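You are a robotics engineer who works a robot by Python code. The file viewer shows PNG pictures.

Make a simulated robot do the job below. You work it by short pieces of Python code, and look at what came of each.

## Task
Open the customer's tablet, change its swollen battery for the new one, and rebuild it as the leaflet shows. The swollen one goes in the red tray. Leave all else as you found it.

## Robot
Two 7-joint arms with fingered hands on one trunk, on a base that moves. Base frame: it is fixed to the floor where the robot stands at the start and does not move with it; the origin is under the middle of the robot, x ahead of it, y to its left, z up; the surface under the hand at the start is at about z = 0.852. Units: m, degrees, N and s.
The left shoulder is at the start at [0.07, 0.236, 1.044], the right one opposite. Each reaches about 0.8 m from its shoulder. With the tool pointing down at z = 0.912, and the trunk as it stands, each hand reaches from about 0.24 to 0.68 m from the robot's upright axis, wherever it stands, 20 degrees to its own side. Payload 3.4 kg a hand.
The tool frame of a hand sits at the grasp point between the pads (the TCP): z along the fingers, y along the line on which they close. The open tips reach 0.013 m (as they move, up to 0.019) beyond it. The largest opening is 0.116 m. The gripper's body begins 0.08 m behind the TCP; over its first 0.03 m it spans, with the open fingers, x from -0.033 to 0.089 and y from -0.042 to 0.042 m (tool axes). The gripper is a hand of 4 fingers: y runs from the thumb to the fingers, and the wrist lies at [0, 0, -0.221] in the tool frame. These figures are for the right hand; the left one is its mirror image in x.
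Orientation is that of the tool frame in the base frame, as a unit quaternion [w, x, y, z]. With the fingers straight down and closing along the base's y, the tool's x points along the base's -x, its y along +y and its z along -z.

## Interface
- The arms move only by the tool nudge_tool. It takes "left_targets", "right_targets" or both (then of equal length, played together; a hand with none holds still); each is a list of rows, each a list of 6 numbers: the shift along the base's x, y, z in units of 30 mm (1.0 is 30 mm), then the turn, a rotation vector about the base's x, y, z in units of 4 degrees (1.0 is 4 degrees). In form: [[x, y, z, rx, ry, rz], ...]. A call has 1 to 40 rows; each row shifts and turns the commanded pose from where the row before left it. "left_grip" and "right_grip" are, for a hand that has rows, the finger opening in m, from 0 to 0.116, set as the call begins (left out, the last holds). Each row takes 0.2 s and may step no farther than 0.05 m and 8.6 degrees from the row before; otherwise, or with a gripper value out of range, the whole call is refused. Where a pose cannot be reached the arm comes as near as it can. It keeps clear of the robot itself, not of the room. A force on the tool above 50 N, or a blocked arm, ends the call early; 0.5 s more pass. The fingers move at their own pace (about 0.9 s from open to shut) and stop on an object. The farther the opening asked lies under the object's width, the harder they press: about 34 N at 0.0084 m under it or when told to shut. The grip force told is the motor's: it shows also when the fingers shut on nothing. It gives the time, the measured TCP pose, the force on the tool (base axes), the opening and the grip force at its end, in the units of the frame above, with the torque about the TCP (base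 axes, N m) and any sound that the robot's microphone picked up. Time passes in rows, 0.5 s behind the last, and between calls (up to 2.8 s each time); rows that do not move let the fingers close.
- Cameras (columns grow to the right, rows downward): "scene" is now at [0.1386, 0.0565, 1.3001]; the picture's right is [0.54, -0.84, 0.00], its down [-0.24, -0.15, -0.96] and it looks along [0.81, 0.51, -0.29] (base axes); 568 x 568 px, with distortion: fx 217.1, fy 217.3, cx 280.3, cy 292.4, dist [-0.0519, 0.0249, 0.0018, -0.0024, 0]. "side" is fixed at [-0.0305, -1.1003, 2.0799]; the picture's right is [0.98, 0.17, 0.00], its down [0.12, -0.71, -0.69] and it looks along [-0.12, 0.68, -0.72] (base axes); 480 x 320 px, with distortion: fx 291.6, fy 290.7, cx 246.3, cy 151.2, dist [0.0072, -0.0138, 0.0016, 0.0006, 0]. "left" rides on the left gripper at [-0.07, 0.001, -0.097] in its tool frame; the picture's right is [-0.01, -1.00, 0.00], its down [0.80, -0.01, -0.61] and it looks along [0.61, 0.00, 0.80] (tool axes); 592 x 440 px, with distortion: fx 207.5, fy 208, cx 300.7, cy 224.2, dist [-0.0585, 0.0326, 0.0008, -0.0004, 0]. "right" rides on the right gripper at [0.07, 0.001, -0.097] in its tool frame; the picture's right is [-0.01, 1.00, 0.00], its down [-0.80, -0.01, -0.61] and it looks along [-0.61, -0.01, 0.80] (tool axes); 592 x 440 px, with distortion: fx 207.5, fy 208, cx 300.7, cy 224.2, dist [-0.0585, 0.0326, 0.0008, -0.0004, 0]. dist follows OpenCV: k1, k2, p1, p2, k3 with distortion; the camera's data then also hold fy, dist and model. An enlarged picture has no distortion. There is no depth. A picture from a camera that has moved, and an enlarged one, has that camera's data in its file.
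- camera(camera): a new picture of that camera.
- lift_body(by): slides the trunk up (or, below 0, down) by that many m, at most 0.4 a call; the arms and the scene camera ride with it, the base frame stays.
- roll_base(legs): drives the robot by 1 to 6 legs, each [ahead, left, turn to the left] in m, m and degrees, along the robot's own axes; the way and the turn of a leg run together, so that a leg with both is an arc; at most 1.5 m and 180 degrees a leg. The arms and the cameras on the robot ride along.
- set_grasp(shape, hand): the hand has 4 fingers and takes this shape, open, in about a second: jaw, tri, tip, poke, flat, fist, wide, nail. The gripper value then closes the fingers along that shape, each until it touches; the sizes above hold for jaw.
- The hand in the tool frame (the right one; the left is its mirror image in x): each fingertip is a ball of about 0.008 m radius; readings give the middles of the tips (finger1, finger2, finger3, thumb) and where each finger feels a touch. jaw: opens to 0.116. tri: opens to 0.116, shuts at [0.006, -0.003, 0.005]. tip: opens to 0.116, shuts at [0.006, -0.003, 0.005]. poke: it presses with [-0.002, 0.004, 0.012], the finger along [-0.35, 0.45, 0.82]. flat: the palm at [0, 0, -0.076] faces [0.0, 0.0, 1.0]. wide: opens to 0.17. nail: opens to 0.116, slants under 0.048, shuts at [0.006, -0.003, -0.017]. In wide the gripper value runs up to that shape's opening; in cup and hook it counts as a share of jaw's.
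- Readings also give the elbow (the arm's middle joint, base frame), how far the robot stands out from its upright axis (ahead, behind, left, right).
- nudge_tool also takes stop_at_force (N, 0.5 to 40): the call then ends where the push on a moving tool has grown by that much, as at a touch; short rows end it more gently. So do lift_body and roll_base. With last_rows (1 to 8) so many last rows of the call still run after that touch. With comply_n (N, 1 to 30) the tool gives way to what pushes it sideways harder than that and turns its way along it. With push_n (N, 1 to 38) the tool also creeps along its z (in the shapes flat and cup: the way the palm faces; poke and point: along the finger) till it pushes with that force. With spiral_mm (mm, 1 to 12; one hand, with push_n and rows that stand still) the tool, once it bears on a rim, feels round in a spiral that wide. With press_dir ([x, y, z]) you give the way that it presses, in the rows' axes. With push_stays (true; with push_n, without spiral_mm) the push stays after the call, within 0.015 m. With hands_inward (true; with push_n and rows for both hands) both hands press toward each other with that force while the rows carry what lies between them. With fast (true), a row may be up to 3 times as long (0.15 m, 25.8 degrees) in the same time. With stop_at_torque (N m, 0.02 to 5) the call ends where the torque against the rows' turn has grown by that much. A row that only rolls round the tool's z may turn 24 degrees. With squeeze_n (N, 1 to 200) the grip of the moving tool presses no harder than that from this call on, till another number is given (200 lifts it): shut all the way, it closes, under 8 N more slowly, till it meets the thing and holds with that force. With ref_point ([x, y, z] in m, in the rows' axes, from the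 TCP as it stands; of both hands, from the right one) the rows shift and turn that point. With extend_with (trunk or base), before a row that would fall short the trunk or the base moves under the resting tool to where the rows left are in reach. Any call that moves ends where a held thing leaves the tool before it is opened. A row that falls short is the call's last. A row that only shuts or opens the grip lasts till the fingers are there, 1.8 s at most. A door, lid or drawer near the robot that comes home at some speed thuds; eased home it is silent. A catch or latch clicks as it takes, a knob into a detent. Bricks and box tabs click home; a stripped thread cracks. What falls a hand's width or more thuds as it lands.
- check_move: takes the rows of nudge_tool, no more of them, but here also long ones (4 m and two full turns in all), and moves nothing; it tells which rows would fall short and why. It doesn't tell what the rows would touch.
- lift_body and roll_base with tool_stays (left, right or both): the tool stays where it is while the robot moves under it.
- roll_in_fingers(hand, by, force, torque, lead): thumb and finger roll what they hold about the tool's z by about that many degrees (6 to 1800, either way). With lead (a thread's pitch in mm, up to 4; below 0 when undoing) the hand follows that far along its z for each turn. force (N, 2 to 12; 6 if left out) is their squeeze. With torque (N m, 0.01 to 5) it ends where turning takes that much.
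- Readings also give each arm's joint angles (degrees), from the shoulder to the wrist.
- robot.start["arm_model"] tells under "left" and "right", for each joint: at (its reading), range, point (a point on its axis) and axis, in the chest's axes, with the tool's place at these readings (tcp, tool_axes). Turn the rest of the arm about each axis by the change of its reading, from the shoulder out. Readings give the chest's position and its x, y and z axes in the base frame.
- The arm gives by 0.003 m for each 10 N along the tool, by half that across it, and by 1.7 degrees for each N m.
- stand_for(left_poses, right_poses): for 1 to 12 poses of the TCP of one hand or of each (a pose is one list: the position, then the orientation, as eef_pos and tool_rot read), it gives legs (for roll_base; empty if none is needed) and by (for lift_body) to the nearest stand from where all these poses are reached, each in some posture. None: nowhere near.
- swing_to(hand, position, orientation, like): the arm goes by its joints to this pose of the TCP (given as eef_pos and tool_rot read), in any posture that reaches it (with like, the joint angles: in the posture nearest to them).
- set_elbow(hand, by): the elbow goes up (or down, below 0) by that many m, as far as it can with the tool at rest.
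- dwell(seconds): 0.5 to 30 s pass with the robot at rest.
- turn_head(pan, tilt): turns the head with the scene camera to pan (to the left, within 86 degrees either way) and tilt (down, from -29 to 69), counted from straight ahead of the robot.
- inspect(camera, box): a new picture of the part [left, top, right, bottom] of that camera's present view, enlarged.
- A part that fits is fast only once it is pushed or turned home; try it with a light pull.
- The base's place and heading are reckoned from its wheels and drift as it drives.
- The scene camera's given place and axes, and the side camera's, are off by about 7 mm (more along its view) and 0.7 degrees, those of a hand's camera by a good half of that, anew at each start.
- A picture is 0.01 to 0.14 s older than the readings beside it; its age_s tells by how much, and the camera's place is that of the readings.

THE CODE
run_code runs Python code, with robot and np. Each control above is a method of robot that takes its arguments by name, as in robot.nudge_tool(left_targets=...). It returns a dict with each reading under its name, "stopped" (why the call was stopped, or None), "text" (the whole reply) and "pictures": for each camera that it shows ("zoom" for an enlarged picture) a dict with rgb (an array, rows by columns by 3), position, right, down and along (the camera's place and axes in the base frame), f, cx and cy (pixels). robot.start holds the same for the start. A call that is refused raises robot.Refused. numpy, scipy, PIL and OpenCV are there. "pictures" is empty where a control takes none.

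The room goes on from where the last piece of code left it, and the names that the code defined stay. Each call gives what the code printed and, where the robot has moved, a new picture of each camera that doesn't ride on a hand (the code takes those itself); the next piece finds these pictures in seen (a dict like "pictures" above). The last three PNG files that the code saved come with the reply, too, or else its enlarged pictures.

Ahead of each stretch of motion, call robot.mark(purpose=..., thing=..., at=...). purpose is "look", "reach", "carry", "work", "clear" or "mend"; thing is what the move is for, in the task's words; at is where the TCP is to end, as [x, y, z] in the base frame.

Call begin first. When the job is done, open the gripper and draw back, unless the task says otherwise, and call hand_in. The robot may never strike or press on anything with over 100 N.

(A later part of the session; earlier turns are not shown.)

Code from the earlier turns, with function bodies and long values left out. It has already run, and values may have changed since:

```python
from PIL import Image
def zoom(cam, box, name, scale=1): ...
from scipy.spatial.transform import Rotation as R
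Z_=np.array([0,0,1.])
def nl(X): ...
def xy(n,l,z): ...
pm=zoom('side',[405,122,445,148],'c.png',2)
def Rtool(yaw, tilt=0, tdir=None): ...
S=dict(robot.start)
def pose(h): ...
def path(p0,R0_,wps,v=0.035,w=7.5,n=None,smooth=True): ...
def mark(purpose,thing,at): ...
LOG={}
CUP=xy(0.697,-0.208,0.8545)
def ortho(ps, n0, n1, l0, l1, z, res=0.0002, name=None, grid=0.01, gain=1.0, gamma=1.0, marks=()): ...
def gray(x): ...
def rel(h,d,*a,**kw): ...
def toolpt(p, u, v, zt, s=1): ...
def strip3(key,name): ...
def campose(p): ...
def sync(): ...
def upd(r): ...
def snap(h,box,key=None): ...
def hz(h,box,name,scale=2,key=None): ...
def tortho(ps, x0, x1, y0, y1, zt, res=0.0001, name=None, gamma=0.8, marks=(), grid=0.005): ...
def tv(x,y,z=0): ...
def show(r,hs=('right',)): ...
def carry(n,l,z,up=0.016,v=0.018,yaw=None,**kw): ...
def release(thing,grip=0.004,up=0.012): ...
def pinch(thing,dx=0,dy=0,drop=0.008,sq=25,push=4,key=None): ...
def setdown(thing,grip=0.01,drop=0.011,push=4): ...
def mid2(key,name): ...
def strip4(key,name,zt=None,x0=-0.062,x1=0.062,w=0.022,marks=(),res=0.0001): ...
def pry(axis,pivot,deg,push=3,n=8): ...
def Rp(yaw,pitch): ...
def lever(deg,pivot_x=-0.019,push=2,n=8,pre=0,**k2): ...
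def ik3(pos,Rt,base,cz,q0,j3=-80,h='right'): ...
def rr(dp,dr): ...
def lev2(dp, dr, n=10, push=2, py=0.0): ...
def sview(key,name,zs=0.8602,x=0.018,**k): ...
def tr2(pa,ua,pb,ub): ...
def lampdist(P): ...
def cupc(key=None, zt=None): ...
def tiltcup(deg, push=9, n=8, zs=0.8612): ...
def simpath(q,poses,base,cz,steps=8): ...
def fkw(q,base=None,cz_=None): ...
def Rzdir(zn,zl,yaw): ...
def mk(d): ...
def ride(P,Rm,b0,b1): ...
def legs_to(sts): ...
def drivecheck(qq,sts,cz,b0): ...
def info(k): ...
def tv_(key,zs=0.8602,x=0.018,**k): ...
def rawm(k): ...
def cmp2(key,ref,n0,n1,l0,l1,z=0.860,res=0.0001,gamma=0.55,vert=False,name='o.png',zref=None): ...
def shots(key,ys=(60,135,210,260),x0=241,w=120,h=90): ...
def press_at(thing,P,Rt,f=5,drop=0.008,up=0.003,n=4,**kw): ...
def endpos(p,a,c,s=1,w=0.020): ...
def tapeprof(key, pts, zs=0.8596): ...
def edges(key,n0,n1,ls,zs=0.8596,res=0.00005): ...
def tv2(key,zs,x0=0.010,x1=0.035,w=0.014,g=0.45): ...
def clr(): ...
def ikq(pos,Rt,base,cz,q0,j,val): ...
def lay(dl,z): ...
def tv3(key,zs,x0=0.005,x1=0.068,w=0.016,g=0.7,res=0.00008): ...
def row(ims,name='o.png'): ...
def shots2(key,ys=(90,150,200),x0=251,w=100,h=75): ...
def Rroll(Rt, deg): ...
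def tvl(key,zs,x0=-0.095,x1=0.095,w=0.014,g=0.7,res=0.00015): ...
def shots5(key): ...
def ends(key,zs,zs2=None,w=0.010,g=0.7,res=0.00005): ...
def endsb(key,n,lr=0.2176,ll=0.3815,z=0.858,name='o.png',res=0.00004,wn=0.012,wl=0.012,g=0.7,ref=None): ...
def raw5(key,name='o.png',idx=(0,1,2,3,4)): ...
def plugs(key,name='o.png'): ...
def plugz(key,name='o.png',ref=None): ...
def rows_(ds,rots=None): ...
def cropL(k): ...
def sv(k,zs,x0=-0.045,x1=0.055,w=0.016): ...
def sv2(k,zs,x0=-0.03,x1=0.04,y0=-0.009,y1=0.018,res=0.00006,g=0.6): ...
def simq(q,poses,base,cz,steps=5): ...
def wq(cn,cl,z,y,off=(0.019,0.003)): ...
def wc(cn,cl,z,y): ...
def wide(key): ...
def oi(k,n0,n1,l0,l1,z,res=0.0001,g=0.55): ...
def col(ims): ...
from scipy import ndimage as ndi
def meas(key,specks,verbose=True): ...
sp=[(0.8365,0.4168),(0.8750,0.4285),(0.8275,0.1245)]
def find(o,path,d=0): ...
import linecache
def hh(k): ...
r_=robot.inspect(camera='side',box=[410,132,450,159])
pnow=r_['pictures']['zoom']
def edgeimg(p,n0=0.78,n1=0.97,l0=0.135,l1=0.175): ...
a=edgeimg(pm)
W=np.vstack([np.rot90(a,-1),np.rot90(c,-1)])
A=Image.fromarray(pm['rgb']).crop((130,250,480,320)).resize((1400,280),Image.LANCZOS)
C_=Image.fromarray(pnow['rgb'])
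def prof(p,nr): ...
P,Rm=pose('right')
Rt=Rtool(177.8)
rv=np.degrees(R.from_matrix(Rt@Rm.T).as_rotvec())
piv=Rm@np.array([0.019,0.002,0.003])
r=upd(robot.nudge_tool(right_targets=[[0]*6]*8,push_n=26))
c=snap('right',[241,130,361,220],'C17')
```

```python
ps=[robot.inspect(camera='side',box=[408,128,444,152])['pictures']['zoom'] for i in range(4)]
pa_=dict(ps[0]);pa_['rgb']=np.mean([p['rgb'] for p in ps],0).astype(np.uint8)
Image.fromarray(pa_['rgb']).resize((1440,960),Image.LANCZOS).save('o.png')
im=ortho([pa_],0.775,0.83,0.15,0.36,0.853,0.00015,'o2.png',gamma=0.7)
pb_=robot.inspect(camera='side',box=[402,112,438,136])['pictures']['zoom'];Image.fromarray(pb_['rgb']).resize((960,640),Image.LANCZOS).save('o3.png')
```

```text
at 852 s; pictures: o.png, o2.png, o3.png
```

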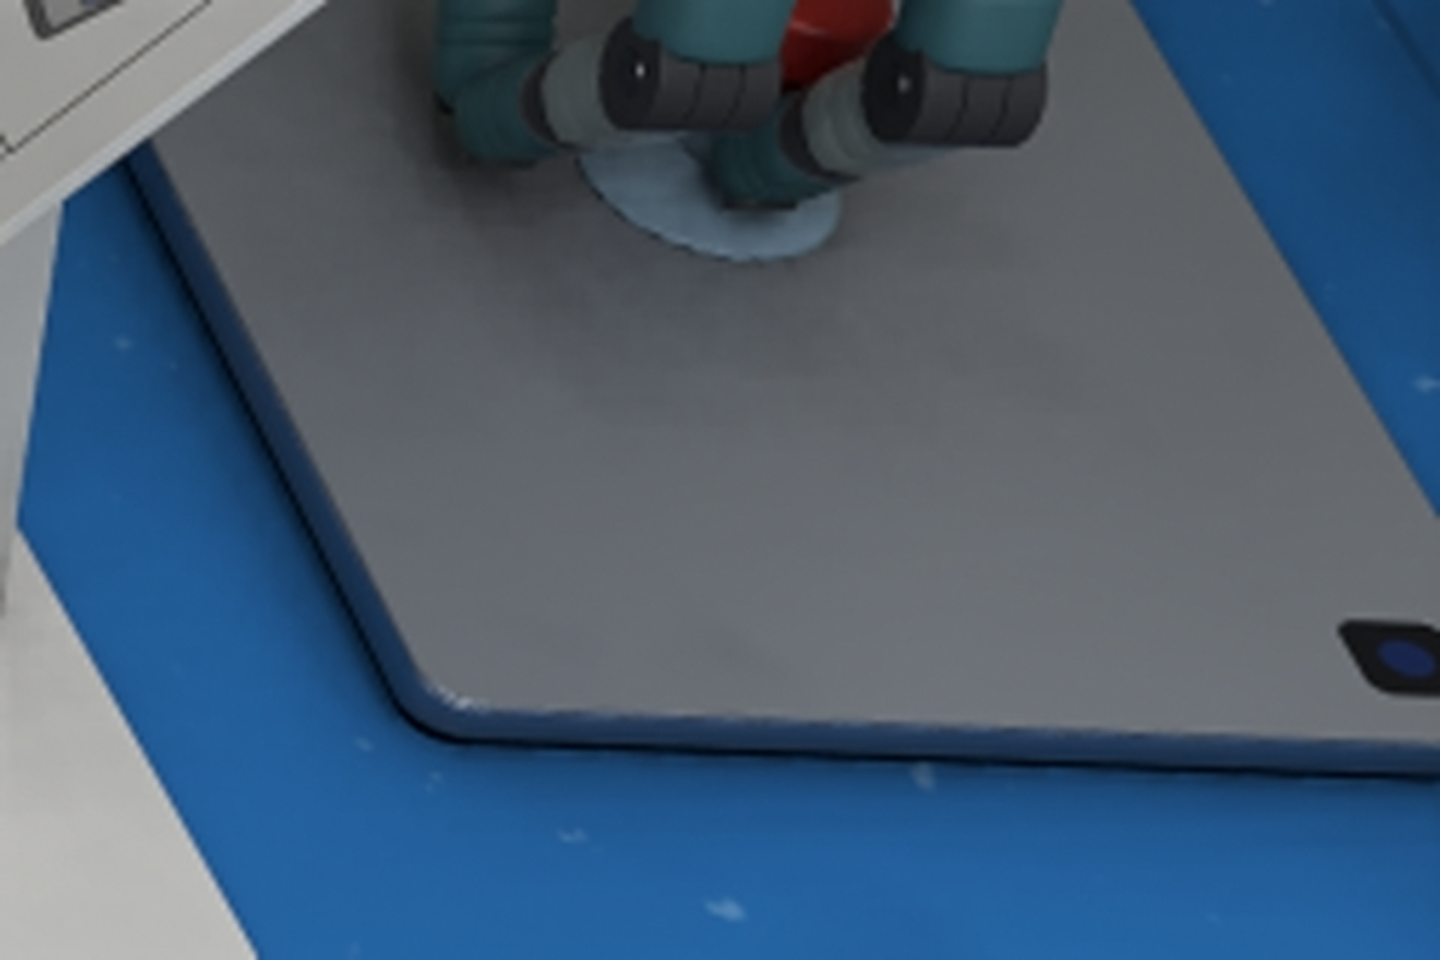

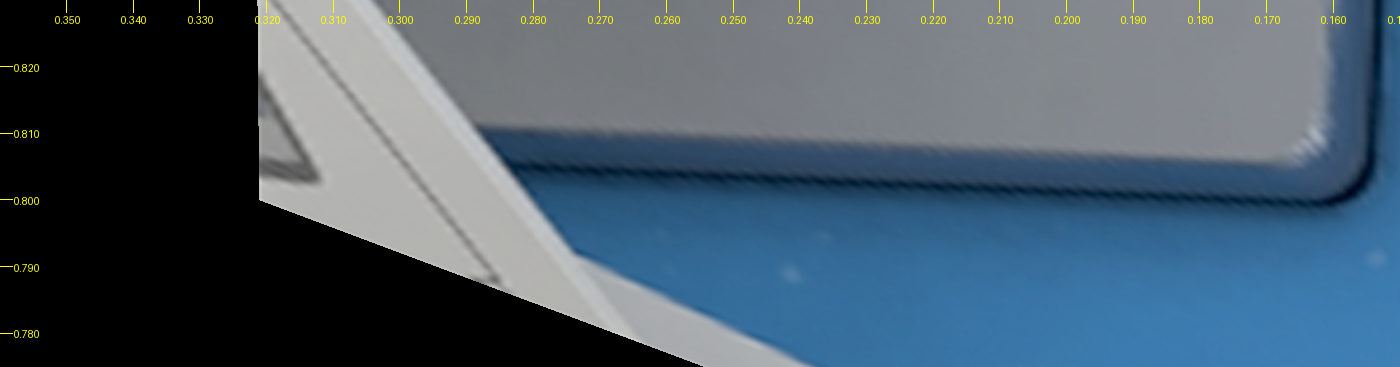

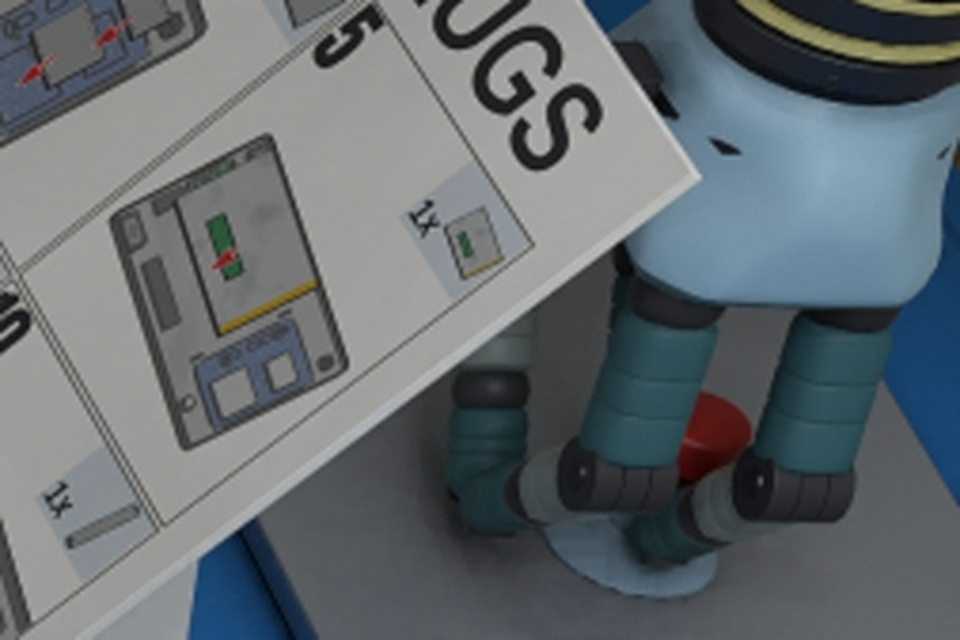

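```python
im=ortho([pa_],0.785,0.82,0.165,0.28,0.853,0.0001).astype(float)[...,2]
for l0 in (0.17,0.195,0.22,0.245,0.262):
    x=int((0.28-l0-0.012)/0.0001);cols=range(x,x+120);pr_=[]
    for c_ in cols:
        s=ndi.gaussian_filter1d(im[:,c_],4);i=100+s[100:260].argmin();pr_.append(im[i-40:i+41,c_])
    pr_=np.mean(pr_,0);sk=pr_[:15].mean();mt=pr_[-18:].mean();mn=pr_.min()
    a_=np.interp(-(sk+mn)/2,-pr_[15:41],np.arange(15,41));b__=np.interp((mt+mn)/2,pr_[40:65],np.arange(40,65));print(l0,'band %.2f mm'%((b__-a_)*0.1),round(mn),round(sk),round(mt))
mark('work','cover',pose('right')[0]+0.005*Z_)
r=upd(robot.nudge_tool(right_targets=[[0]*6]*8,push_n=1.5));show(r)
r=rel('right',[0,0,0.003],3,hold=4)
wide('C18');hh('C18')
```

```text
0.17 band 2.07 mm 34 80 97
0.195 band 2.06 mm 32 76 93
0.22 band 2.08 mm 31 72 87
0.245 band 2.16 mm 29 67 81
0.262 band 2.18 mm 27 63 78
right nl [0.8576 0.2781 0.881 ] yaw 177.8 z [ 0.002 -0.001 -1.   ] F [0.9 0.4 2.3] T [0.01, -0.07, 0.0] w 0.0107 gf 25.2 q [3, 91, -50, 78, -76, 44, -17] elb 0.20
  t 854.0 right_mean force: [0.33, 0.25, 7.32] | right_touch: [[0.0198, 0.008, 0.0027], -, -, [0.0186, -0.0039, 0.0023]]
right nl [0.8589 0.2773 0.883 ] yaw 177.9 z [-0.001 -0.002 -1.   ] F [-0.3  1.3 -1.4] T [0.02, -0.03, 0.03] w 0.0101 gf 24.8 q [3, 91, -50, 79, -76, 44, -17] elb 0.20
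  t 855.5 right_mean force: [-0.32, 1.31, -1.09] | right_touch: [[0.0192, 0.0084, 0.0041], -, -, [0.0196, -0.0042, 0.0035]]
C18 H 129.4 h 12.29
at 856 s; pictures: scene, side, 2807_zoom.png, 2808_zoom.png, 2809_zoom.png
```

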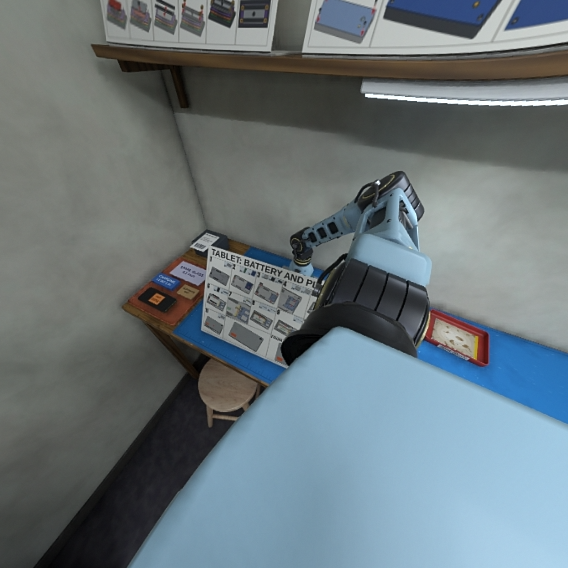

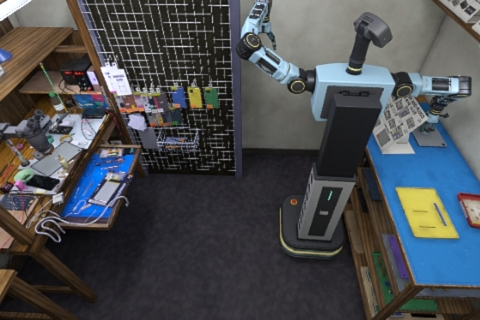

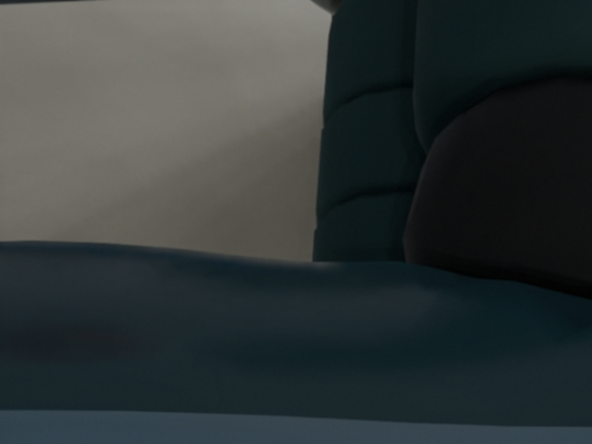

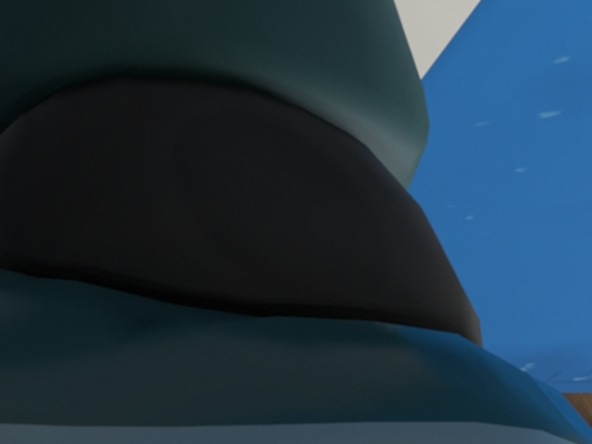

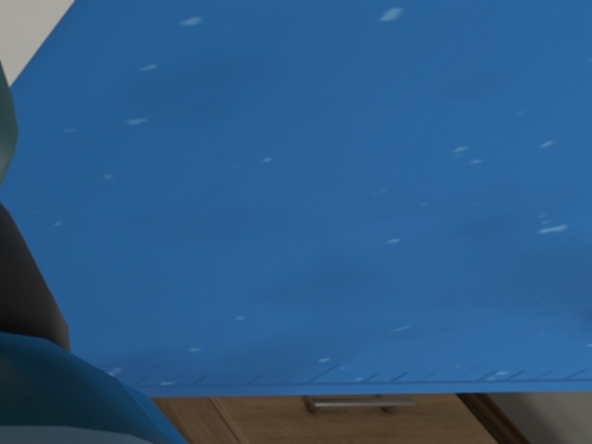

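```python
def specks(key,sp,res=0.0002):
    p=LOG[key];p=p if isinstance(p,list) else [p];n1,l1=0.98,0.47
    Rr=ndi.gaussian_filter(ortho(p,0.72,n1,0.06,l1,0.8535,res).astype(float)[...,0],2);pts=[]
    for (n,l) in sp:
        y=(n1-n)/res;x=(l1-l)/res
        for it in range(4):
            w=22 if it==0 else 16
            sub=Rr[int(y)-w:int(y)+w+1,int(x)-w:int(x)+w+1];sub=sub-np.median(sub);sub=np.clip(sub-0.4*sub.max(),0,None)
            cy,cx=ndi.center_of_mass(sub);y=int(y)-w+cy;x=int(x)-w+cx
        pts.append((n1-(y+.5)*res,l1-(x+.5)*res))
    return np.array(pts)
sp2=[(0.8365,0.4168),(0.8750,0.4285),(0.8275,0.1245),(0.7600,0.2815)]
for k in ('h2','o1','F1','C16','C13','C10'): print(k,(specks(k,sp2)*1e3).round(1).tolist())
a=oi('o1',0.74,0.98,0.08,0.47,0.8535,0.0003,0.8);a.save('o.png')
row([col([oi(k,0.770,0.80,0.25,0.30,0.8625,0.0001,0.7) for k in ('h2','C16','C13')]),col([oi('h2',0.770,0.80,0.30,0.35,0.8625,0.0001,0.7),oi('t0',0.775,0.805,0.25,0.30,0.861,0.0001,0.7),oi('F1',0.78,0.81,0.20,0.25,0.861,0.0001,0.7)])],'o2.png')
```

```text
h2 [[836.5, 417.2], [875.6, 428.4], [827.3, 123.8], [754.0, 275.8]]
o1 [[842.7, 421.8], [875.2, 428.6], [830.0, 116.6], [760.7, 282.0]]
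F1 [[833.5, 418.5], [872.6, 430.0], [825.4, 124.1], [763.2, 284.7]]
C16 [[834.9, 417.8], [873.8, 429.2], [826.1, 123.6], [759.5, 281.9]]
C13 [[836.5, 417.1], [875.3, 428.6], [827.7, 123.8], [761.4, 281.7]]
C10 [[835.6, 417.1], [874.6, 428.5], [826.3, 122.6], [759.9, 281.3]]
at 856 s; pictures: o.png, o2.png
```

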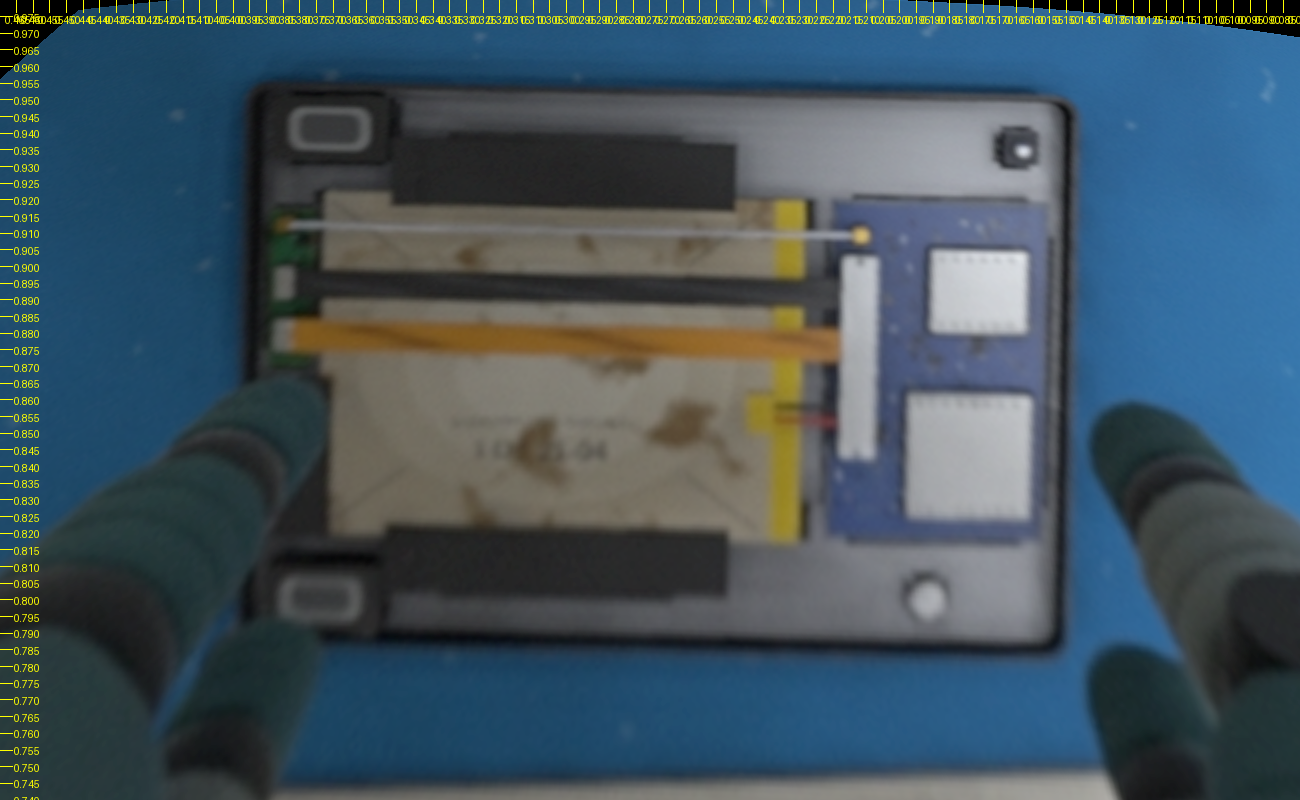

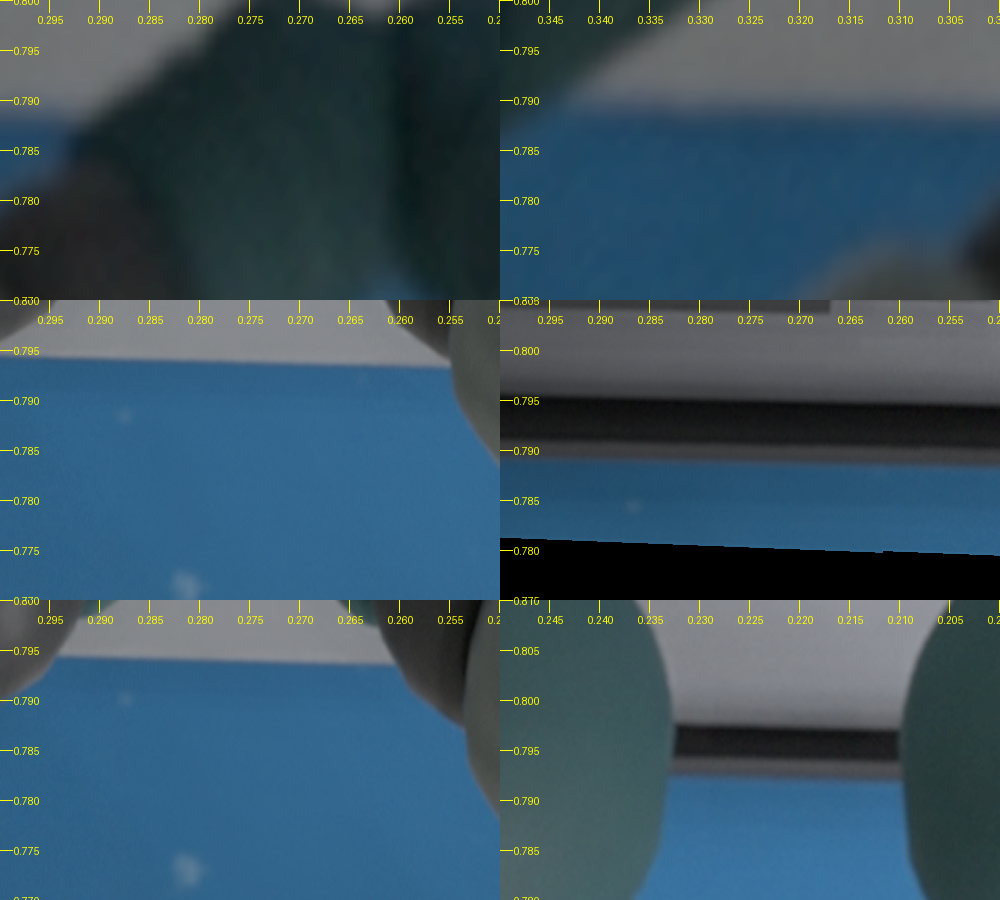

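```python
P,Rm=pose('right')
mark('work','cover',P-0.007*Z_)
r=rel('right',[0,0,-0.004],3,stop_at_force=2.5)
r=upd(robot.nudge_tool(right_targets=[[0]*6]*3,push_n=3));show(r)
PG=pose('right')
r=rel('right',[0,0,0.001],2,grip=0.09,hold=1);print(S['right_fingertips'])
r=rel('right',[0,0,-0.010],6,stop_at_force=2.5)
r=upd(robot.nudge_tool(right_targets=[[0]*6]*8,push_n=18));show(r)
wide('C19');hh('C19')
p=zoom('side',[405,125,453,157],'o3.png',2)
```

```text
right nl [0.8587 0.278  0.8816] yaw 177.8 z [ 0.001 -0.003 -1.   ] F [-0.7  0.8  0. ] T [-0.04, 0.04, 0.0] w 0.0101 gf 24.9 q [3, 91, -50, 78, -76, 44, -17] elb 0.20
  t 856.9 right_touch: [[0.0184, 0.0081, 0.004], -, -, [0.0184, -0.0042, 0.0018]] | stopped in row 3 (right hand): the force on the tool changed by as much as was asked
right nl [0.8586 0.2781 0.8814] yaw 177.8 z [ 0.002 -0.003 -1.   ] F [ 1.2 -0.4  1.9] T [0.0, -0.01, 0.02] w 0.0101 gf 25.0 q [3, 91, -50, 78, -76, 44, -17] elb 0.20
  t 857.7 right_mean force: [0.08, -0.43, 1.12] | right_touch: [[0.0196, 0.0083, 0.0038], -, -, [0.0198, -0.0034, 0.0031]]
right nl [0.8585 0.278  0.8813] yaw 177.8 z [ 0.001 -0.002 -1.   ] F [0.2 0.2 0. ] T [0.03, 0.0, 0.01] w 0.0904 gf 0.1 q [3, 91, -50, 78, -76, 44, -17] elb 0.20
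  t 859.5 
[[0.0191, 0.0529, 0.005], [-0.019, 0.0533, 0.0047], [-0.0191, -0.0532, 0.005], [0.0199, -0.0533, 0.0049]]
right nl [0.8581 0.2774 0.8732] yaw 177.7 z [ 0.001 -0.002 -1.   ] F [0.3 1.2 1.3] T [0.06, 0.03, 0.04] w 0.0893 gf 0.0 q [3, 90, -50, 77, -77, 44, -18] elb 0.19
  t 861.3 heard: snap | stopped in row 6 (right hand): the force on the tool changed by as much as was asked
right nl [0.8581 0.2776 0.8734] yaw 177.7 z [ 0.003  0.    -1.   ] F [ 0.8 -1.4 17.6] T [0.01, 0.09, -0.12] w 0.0897 gf 0.1 q [4, 89, -50, 76, -77, 45, -18] elb 0.19
  t 863.2 right_mean force: [1.2, -1.25, 15.19] | right_touch: [-, [-0.02, 0.0591, 0.012], [-0.0205, -0.0579, 0.0122], [0.0165, -0.0578, 0.0122]]
C19 H 119.5 h 9.15
at 863 s; pictures: scene, side, o3.png
```

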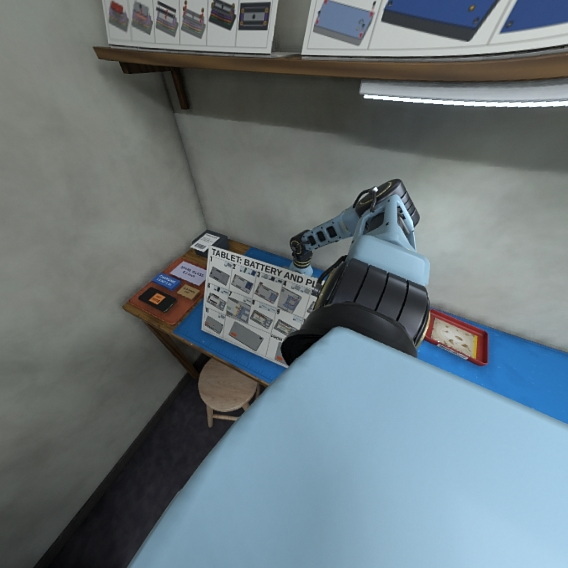

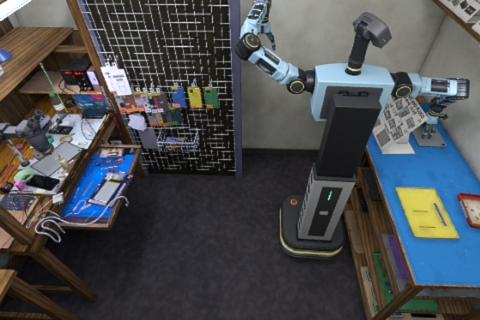

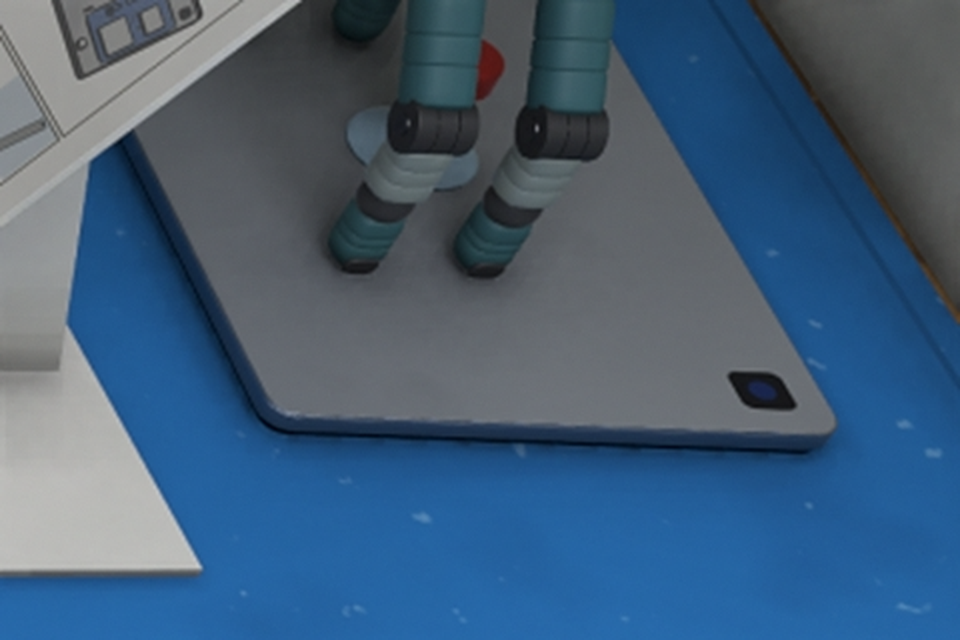

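```python
ks=sorted([k for k in linecache.cache if k.startswith('code') and k[4:].isdigit()],key=lambda s:int(s[4:]))
on=False;cnt=0
for k in ks:
    src=''.join(linecache.cache[k][2])
    if "'nb5'" in src and not on: on=True
    if on and cnt<17:
        cnt+=1;print('-----',k);print('\n'.join(l[:210] for l in src.split('\n') if any(w in l for w in('mark(','rel(','nudge','go(','tiltcup','press_at','pinch(','setdown','set_grasp','#'))))
```

```text
----- code178
mark('carry','new battery into its bay',xy(0.8598,0.3013,0.879))
r=go('right',[(t,Rtool(177.9))],v=0.014,hold=1)
----- code179
r=rel('right',[0,0,-0.013],10,stop_at_force=2)
----- code180
r=rel('right',xy(0.0013,0,0),2,hold=1)
r=rel('right',[0,0,-0.007],6,stop_at_force=2.5)
----- code181
mark('work','press the new battery into its bay',P-0.002*Z_)
r=upd(robot.nudge_tool(right_targets=[[0]*6]*6,push_n=8));show(r)
----- code182

----- code183

----- code184

----- code185
mark('work','suction cup off the new battery',P+xy(0,-0.011,0.006))
r=tiltcup(-26,push=5,n=12,zs=0.8596)
mark('clear','suction cup off the new battery',pose('right')[0]+0.009*Z_)
r=rel('right',[0,0,0.009],3,hold=3)
----- code186

----- code187

----- code188
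mark('carry','suction cup, parked on the cover',wps[-1][0]-0.009*Z_)
r=go('right',wps,v=0.032)
r=rel('right',[0,0,-0.012],8,stop_at_force=1.2)
----- code189
mark('clear','suction cup',t)
r=upd(robot.nudge_tool(right_targets=[[0]*6]*2,right_grip=0.046));show(r)
r=go('right',[(P+0.04*Z_,Rm),(t,Rm)],v=0.025)
----- code190

----- code191
mark('reach','short tape',t-0.008*Z_)
r=go('right',[(xy(0.815,-0.12,0.90),Rp(180.7,-3))],v=0.03)
r=upd(robot.set_grasp(shape='nail',hand='right'));show(r)
r=go('right',[(t,Rp(180.7,-3))],v=0.012,grip=0.0145,hold=2)
----- code192

----- code193
pinch('short tape',dx=-0.0012,dy=0,drop=0.011,sq=7,push=3)
----- code194
mark('carry','short tape',xy(0.816,0.38,0.853))
r=rel('right',[0,0,0.028],5,squeeze_n=11,grip=0.0)
at 863 s; pictures: none, as the robot has not moved
```

```python
mark('reach','suction cup',PG[0])
r=rel('right',[0,0,0.0165],5,hold=1)
P,Rm=pose('right');d=PG[0]-P;print(nl(d))
if abs(d[2])>0.0012: r=rel('right',[0,0,d[2]],1,grip=0.046,hold=1)
a=snap('right',[241,130,361,220],'C20')
r=upd(robot.nudge_tool(right_targets=[[0]*6]*2,right_grip=0.0,squeeze_n=25));show(r);print(S['right_fingertips'])
c=snap('right',[241,130,361,220],'C21')
row([Image.fromarray(a['rgb']),Image.fromarray(c['rgb'])],'o.png')
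b=S['robot x, y, heading'];cz=S['chest position'][2];q=S['right_joint angles']
P,Rm=pose('right');ar=np.cross(Rm[:,1],Z_);ar/=np.linalg.norm(ar)
for deg in(-26,26):
    piv=P+Rm@np.array([0.0195,-0.018*np.sign(deg),0.019]);Rr=R.from_rotvec(ar*np.radians(deg)).as_matrix()
    P1=piv+Rr@(P-piv);R1=Rr@Rm
    print(deg,nl(R1[:,2]).round(2),simq(q,[(P1,R1),(P1+0.03*Z_,R1)],b,cz))
```

```text
right nl [0.8585 0.2782 0.8822] yaw 177.9 z [ 0.002 -0.001 -1.   ] F [ 0.  -0.9 -0.4] T [0.04, 0.02, 0.0] w 0.0887 gf 0.1 q [3, 91, -50, 78, -76, 44, -17] elb 0.20
  t 864.6 heard: pop
[ 0.0001 -0.0001 -0.0008]
right nl [0.8585 0.2782 0.8819] yaw 177.9 z [ 0.001 -0.001 -1.   ] F [-0.4 -0.4 -0.3] T [-0.01, 0.03, -0.01] w 0.0057 gf 25.2 q [3, 91, -50, 78, -76, 44, -17] elb 0.20
  t 868.4 right_mean force: [0.01, -0.06, 0.05] | right_touch: [[0.019, 0.0086, 0.0034], -, -, [0.0185, -0.0038, 0.0027]]
[[0.0188, 0.0124, 0.0038], [-0.0193, 0.004, 0.0037], [-0.0189, -0.0054, 0.0036], [0.0186, -0.0086, 0.0031]]
-26 [ 0.02  0.44 -0.9 ] ({'err': np.float64(0.002), 'clr': np.float64(0.123), 'lamp': np.float64(0.107), 'jump': 59, 'mar': 39}, [array([ 24., 101., -89.,  89.,   2.,  12., -92.]), array([ 20., 107., -84.,  94.,  -1.,  13., -88.])])
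26 [-0.01 -0.44 -0.9 ] ({'err': np.float64(0.0), 'clr': np.float64(0.085), 'lamp': np.float64(0.212), 'jump': 25, 'mar': 23}, [array([  34.,   65.,  -55.,   50., -104.,   88.,  -19.]), array([  34.,   70.,  -54.,   57., -103.,   91.,  -17.])])
at 868 s; pictures: scene, side, o.png
```

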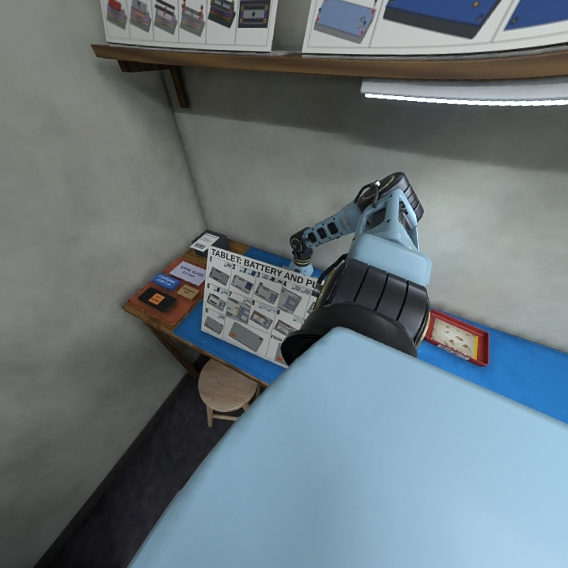

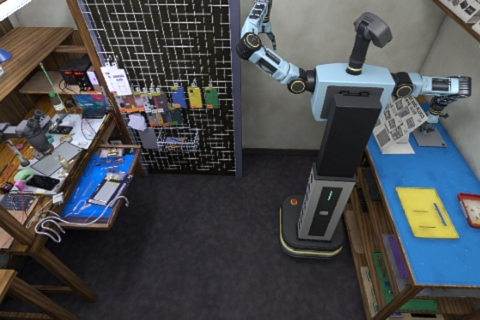

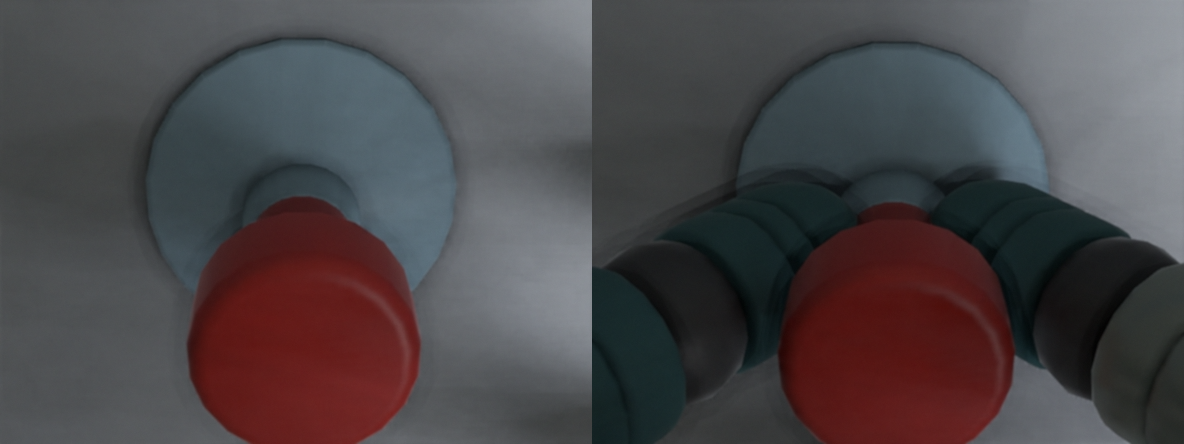

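```python
p19=p
def sideavg(box=(410,132,450,159),n=3):
    ps=[robot.inspect(camera='side',box=list(box))['pictures']['zoom'] for i in range(n)];a=dict(ps[0]);a['rgb']=np.mean([q_['rgb'] for q_ in ps],0).astype(np.uint8);return a
def edge(nm,p):
    o=[]
    for nr in ((0.815,0.86),(0.885,0.935)):
        xs,P_=prof(p,nr);red,blue=P_
        top=np.interp(-(red[:15].mean()+red[90:100].mean())/2,-red[:100],xs[:100])
        sk=blue[85:100].mean();mat=blue[165:175].mean();mn=blue.min()
        i=blue.argmin();a_=np.interp(-(sk+mn)/2,-blue[95:i+1],xs[95:i+1]);b__=np.interp((mat+mn)/2,blue[i:170],xs[i:170])
        o.append('total %.2f band %.2f'%(b__-top,b__-a_))
    print(nm,o)
pn2=sideavg()
for nm,pp in (('orig',pm),('cup-pressed',pnow),('finger-pressed',p19),('now',pn2)): edge(nm,pp)
wide('C22');hh('C22')
for k in ('C19','C22','C16'):
    pts,ed,c=meas(k,sp);print(k,(pts*1e3).round(1).tolist(),((ed[:,1]-ed[:,2])*1e3).round(1),(ed[:,1]*1e3).round(1))
Image.fromarray(pn2['rgb']).resize((960,640),Image.LANCZOS).save('o.png')
ortho(LOG['C19'],0.72,0.96,0.08,0.47,0.8535,0.0003,'o2.png',gamma=0.8)
```

```text
orig ['total 8.19 band 2.25', 'total 8.55 band 2.25']
cup-pressed ['total 8.15 band 2.35', 'total 8.41 band 2.27']
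finger-pressed ['total 8.04 band 2.30', 'total 8.32 band 2.27']
now ['total 8.90 band 2.71', 'total 9.04 band 2.56']
C22 H 128.7 h 11.97
C19 [[837.2, 419.8], [874.4, 428.6], [826.2, 125.6]] [259.2 262.5 262.4 262.3 262.2 262.1 262.1] [403.5 408.  407.5 407.  406.5 406.1 405.6]
C22 [[835.4, 418.2], [874.0, 429.6], [826.9, 125.8]] [263.9 263.9 263.9 263.9 263.8 263.8 263.7] [409.8 409.4 409.  408.5 408.1 407.6 407.2]
C16 [[834.9, 417.8], [873.8, 429.2], [826.1, 123.6]] [263.2 263.1 263.1 263.  262.9 262.8 262.7] [407.8 407.4 407.  406.5 406.1 405.6 405.1]
at 868 s; pictures: o.png, o2.png
```

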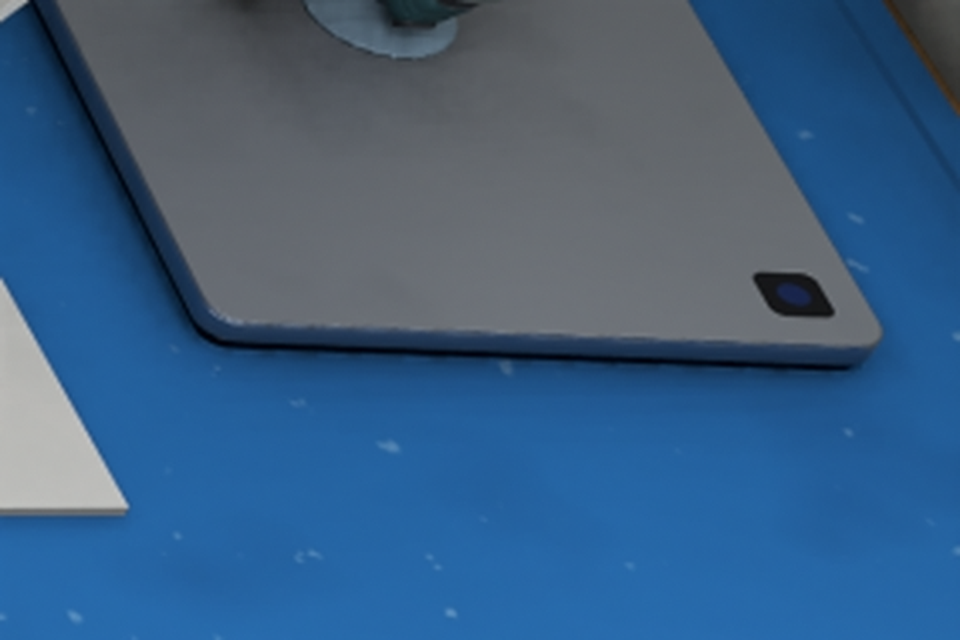

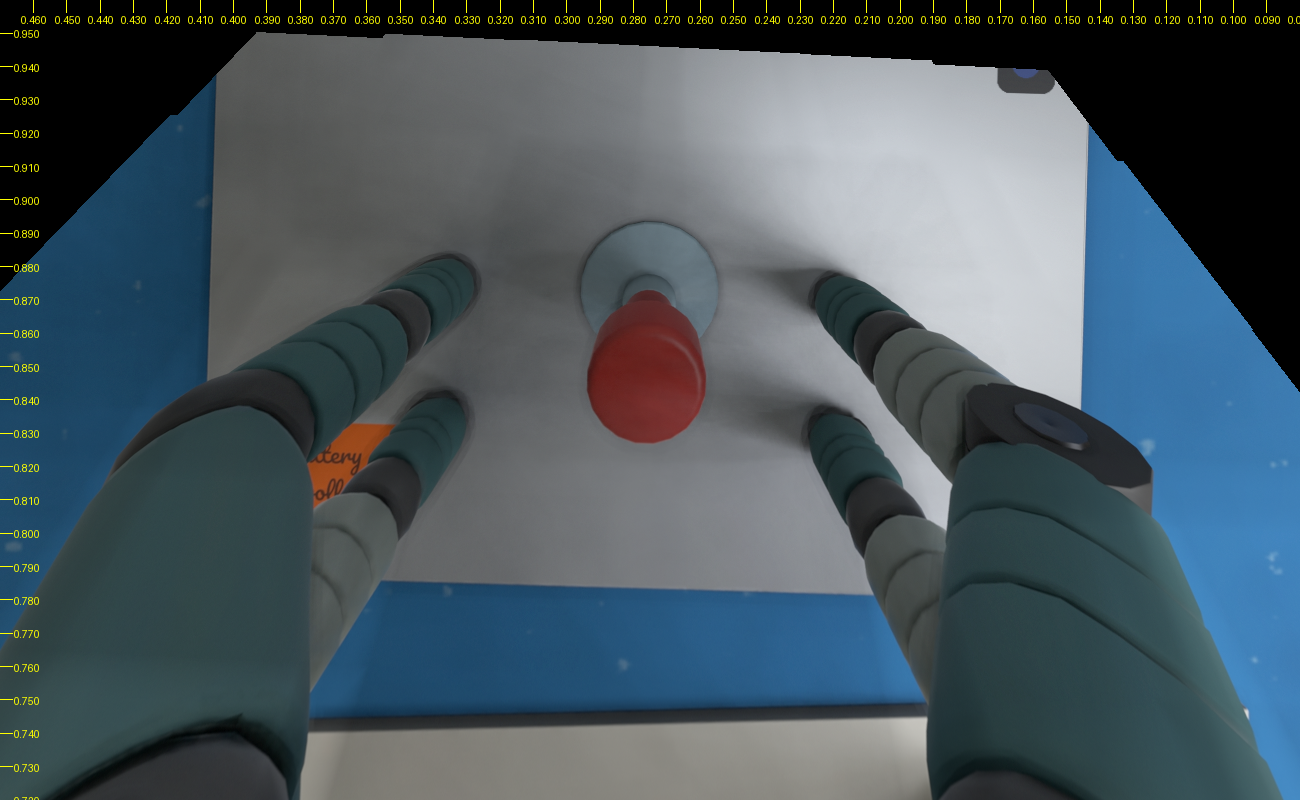

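```python
r=upd(robot.dwell(seconds=1.5));show(r)
```

```text
right nl [0.8585 0.2782 0.8819] yaw 177.9 z [ 0.001 -0.002 -1.   ] F [-0.4  0.9 -0.1] T [-0.05, -0.01, 0.02] w 0.0057 gf 25.2 q [3, 91, -50, 78, -76, 44, -17] elb 0.20
  t 869.9 right_mean force: [0.18, 0.09, -0.12] | right_touch: [[0.0187, 0.0085, 0.0039], -, -, [0.0194, -0.0047, 0.0029]]
at 870 s; pictures: scene, side
```

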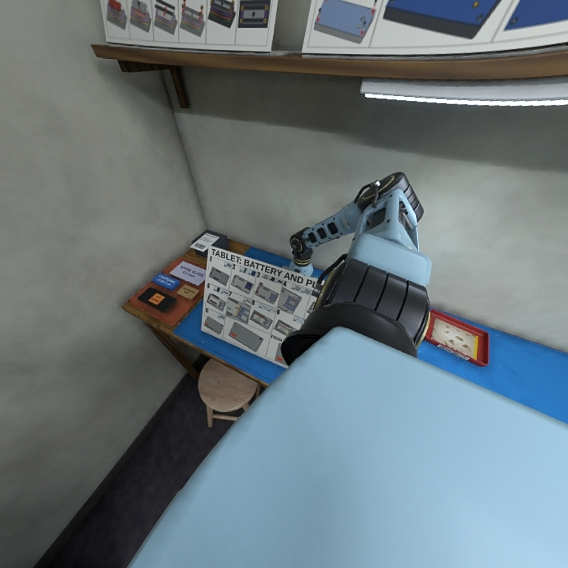

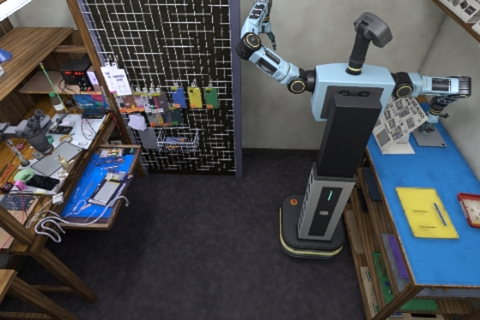

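```python
b=S['robot x, y, heading'];cz=S['chest position'][2];q=S['right_joint angles'];P,Rm=pose('right')
print(nl(CUP))
for th in (60,90,120,150,180):
    W_=[wq(0.876,0.26,0.90,178),wq(0.85,0.05,0.915,(178+th)/2),wq(0.72,-0.17,0.915,th),wq(0.697,-0.208,0.89,th),wq(0.697,-0.208,0.873,th),wq(0.697,-0.208,0.93,th)]
    res,qs=simq(q,W_,b,cz);print(th,res,qs[4])
    rows=path(P,Rm,W_,v=0.045,w=8.4,smooth=False);print('   ',robot.check_move(right_targets=rows)['text'].split('\n')[0][:400])
```

```text
[ 0.697  -0.208   0.8545]
60 {'err': np.float64(0.564), 'clr': np.float64(0.128), 'lamp': np.float64(0.081), 'jump': 37, 'mar': 0} [  64.  146. -146.  104.  -76.   28.   55.]
    every row is in reach
90 {'err': np.float64(0.583), 'clr': np.float64(0.124), 'lamp': np.float64(0.081), 'jump': 27, 'mar': 0} [  62.  146. -146.  106.  -78.   27.   28.]
    every row is in reach
120 {'err': np.float64(0.629), 'clr': np.float64(0.121), 'lamp': np.float64(0.081), 'jump': 27, 'mar': 0} [  61.  146. -146.  108.  -80.   26.    0.]
    every row is in reach
150 {'err': np.float64(0.69), 'clr': np.float64(0.12), 'lamp': np.float64(0.081), 'jump': 23, 'mar': 0} [  60.  146. -146.  109.  -81.   26.  -29.]
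    right hand would fall short: row 11, 12, 13 (row 11: joint 2, 3 at its end (1 is at the shoulder); short by 0.026 m and 1.0 degrees; another posture of the arm reaches the last pose; with extend_with the robot looks for a place from which the rows are in reach)
180 {'err': np.float64(0.751), 'clr': np.float64(0.121), 'lamp': np.float64(0.082), 'jump': 15, 'mar': 0} [  60.  146. -146.  109.  -80.   27.  -60.]
    right hand would fall short: row 11, 12, 13 (row 11: joint 2, 3 at its end (1 is at the shoulder); short by 0.033 m and 0.0 degrees; another posture of the arm reaches the last pose; with extend_with the robot looks for a place from which the rows are in reach)
at 870 s; pictures: scene, side
```

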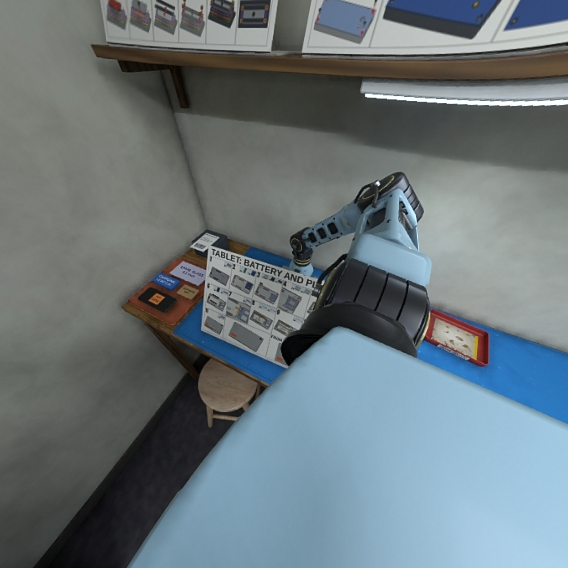

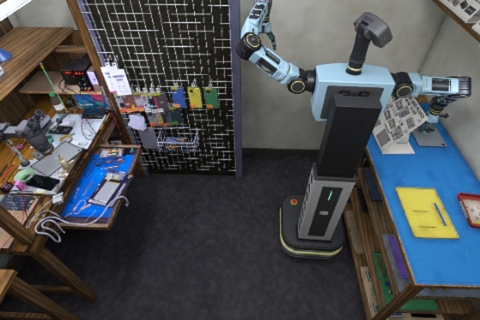

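```python
P,Rm=pose('right');ar=np.cross(Rm[:,1],Z_);ar/=np.linalg.norm(ar)
for deg in(-26,26):
    piv=P+Rm@np.array([0.0195,-0.018*np.sign(deg),0.019]);W_=[]
    for a_ in np.linspace(0,deg,7)[1:]:
        Rr=R.from_rotvec(ar*np.radians(a_)).as_matrix();W_.append((piv+Rr@(P-piv),Rr@Rm))
    W_+=[(W_[-1][0]+0.008*Z_,W_[-1][1]),(W_[2][0]+0.008*Z_,W_[2][1]),(P+0.005*Z_,Rm)]
    res,qs=simq(q,W_,b,cz);print(deg,res);print(np.array(qs))
    rows=path(P,Rm,W_,v=0.02,w=2.5,smooth=False);print(len(rows),robot.check_move(right_targets=rows)['text'].split('\n')[0][:400])
```

```text
-26 {'err': np.float64(0.0), 'clr': np.float64(0.123), 'lamp': np.float64(0.124), 'jump': 28, 'mar': 43}
[[   3.   94.  -53.   82.  -72.   37.  -20.]
 [   2.   97.  -57.   84.  -64.   29.  -25.]
 [   4.   99.  -63.   86.  -55.   23.  -33.]
 [  10.  100.  -71.   88.  -43.   17.  -45.]
 [  21.  101.  -83.   88.  -28.   14.  -62.]
 [  38.  101. -100.   89.  -12.   12.  -81.]
 [  36.  103.  -98.   90.  -14.   12.  -79.]
 [  12.  100.  -69.   87.  -58.   24.  -31.]
 [  15.   92.  -60.   80.  -78.   46.  -17.]]
22 every row is in reach
26 {'err': np.float64(0.0), 'clr': np.float64(0.082), 'lamp': np.float64(0.161), 'jump': 12, 'mar': 24}
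[[   7.   87.  -48.   76.  -83.   54.  -15.]
 [  11.   83.  -47.   72.  -88.   63.  -15.]
 [  16.   79.  -46.   68.  -93.   70.  -15.]
 [  21.   74.  -47.   63.  -98.   78.  -16.]
 [  26.   70.  -48.   57. -102.   84.  -17.]
 [  31.   65.  -50.   50. -107.   89.  -20.]
 [  31.   66.  -50.   52. -106.   90.  -19.]
 [  18.   81.  -49.   69.  -92.   70.  -14.]
 [  10.   92.  -56.   80.  -77.   46.  -17.]]
22 every row is in reach
at 870 s; pictures: scene, side
```

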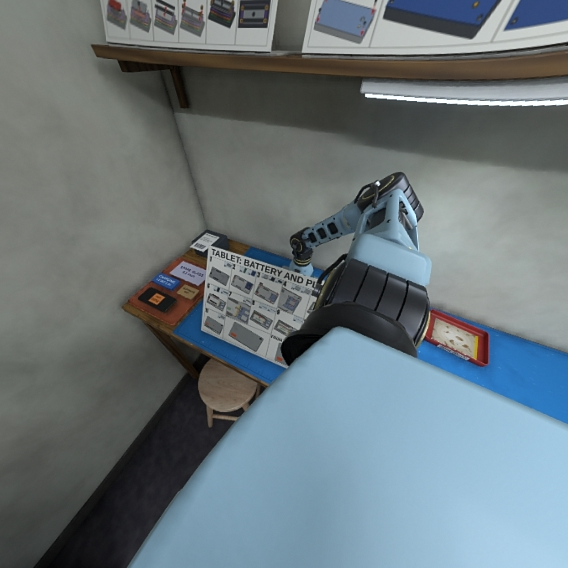

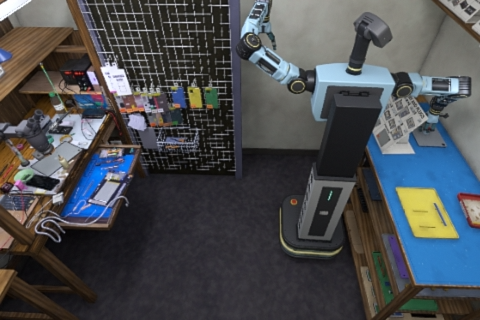

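```python
P,Rm=pose('right');PU=(P.copy(),Rm.copy())
mark('work','suction cup off the cover',P+xy(0,-0.011,0.006))
r=tiltcup(-26,push=8,n=12,zs=0.8615)
a=snap('right',[221,110,381,230],'C23')
pn3=sideavg((404,122,452,157),1)
row([Image.fromarray(a['rgb']),Image.fromarray(pn3['rgb'])],'o.png');edge('tilted',sideavg())
```

```text
right nl [0.8574 0.2667 0.8847] yaw 178.7 z [ 0.02   0.441 -0.897] F [0.6 3.6 9.5] T [-0.01, -0.22, 0.05] w 0.0064 gf 25.0 q [34, 100, -98, 87, 0, 12, -92] elb 0.23
  t 873.7 right_mean force: [0.69, 2.17, 9.56] | right_touch: [[0.0191, 0.0056, 0.0054], -, -, [0.0189, -0.0068, 0.0034]] | heard: snap
[[0.0184, 0.0099, 0.0021], [-0.0199, 0.0046, 0.0037], [-0.0189, -0.0054, 0.0036], [0.0191, -0.0109, 0.0044]] [-0.0462 -0.2153  0.05  ]
tilted ['total 8.20 band 2.35', 'total 8.45 band 2.27']
at 874 s; pictures: scene, side, o.png
```

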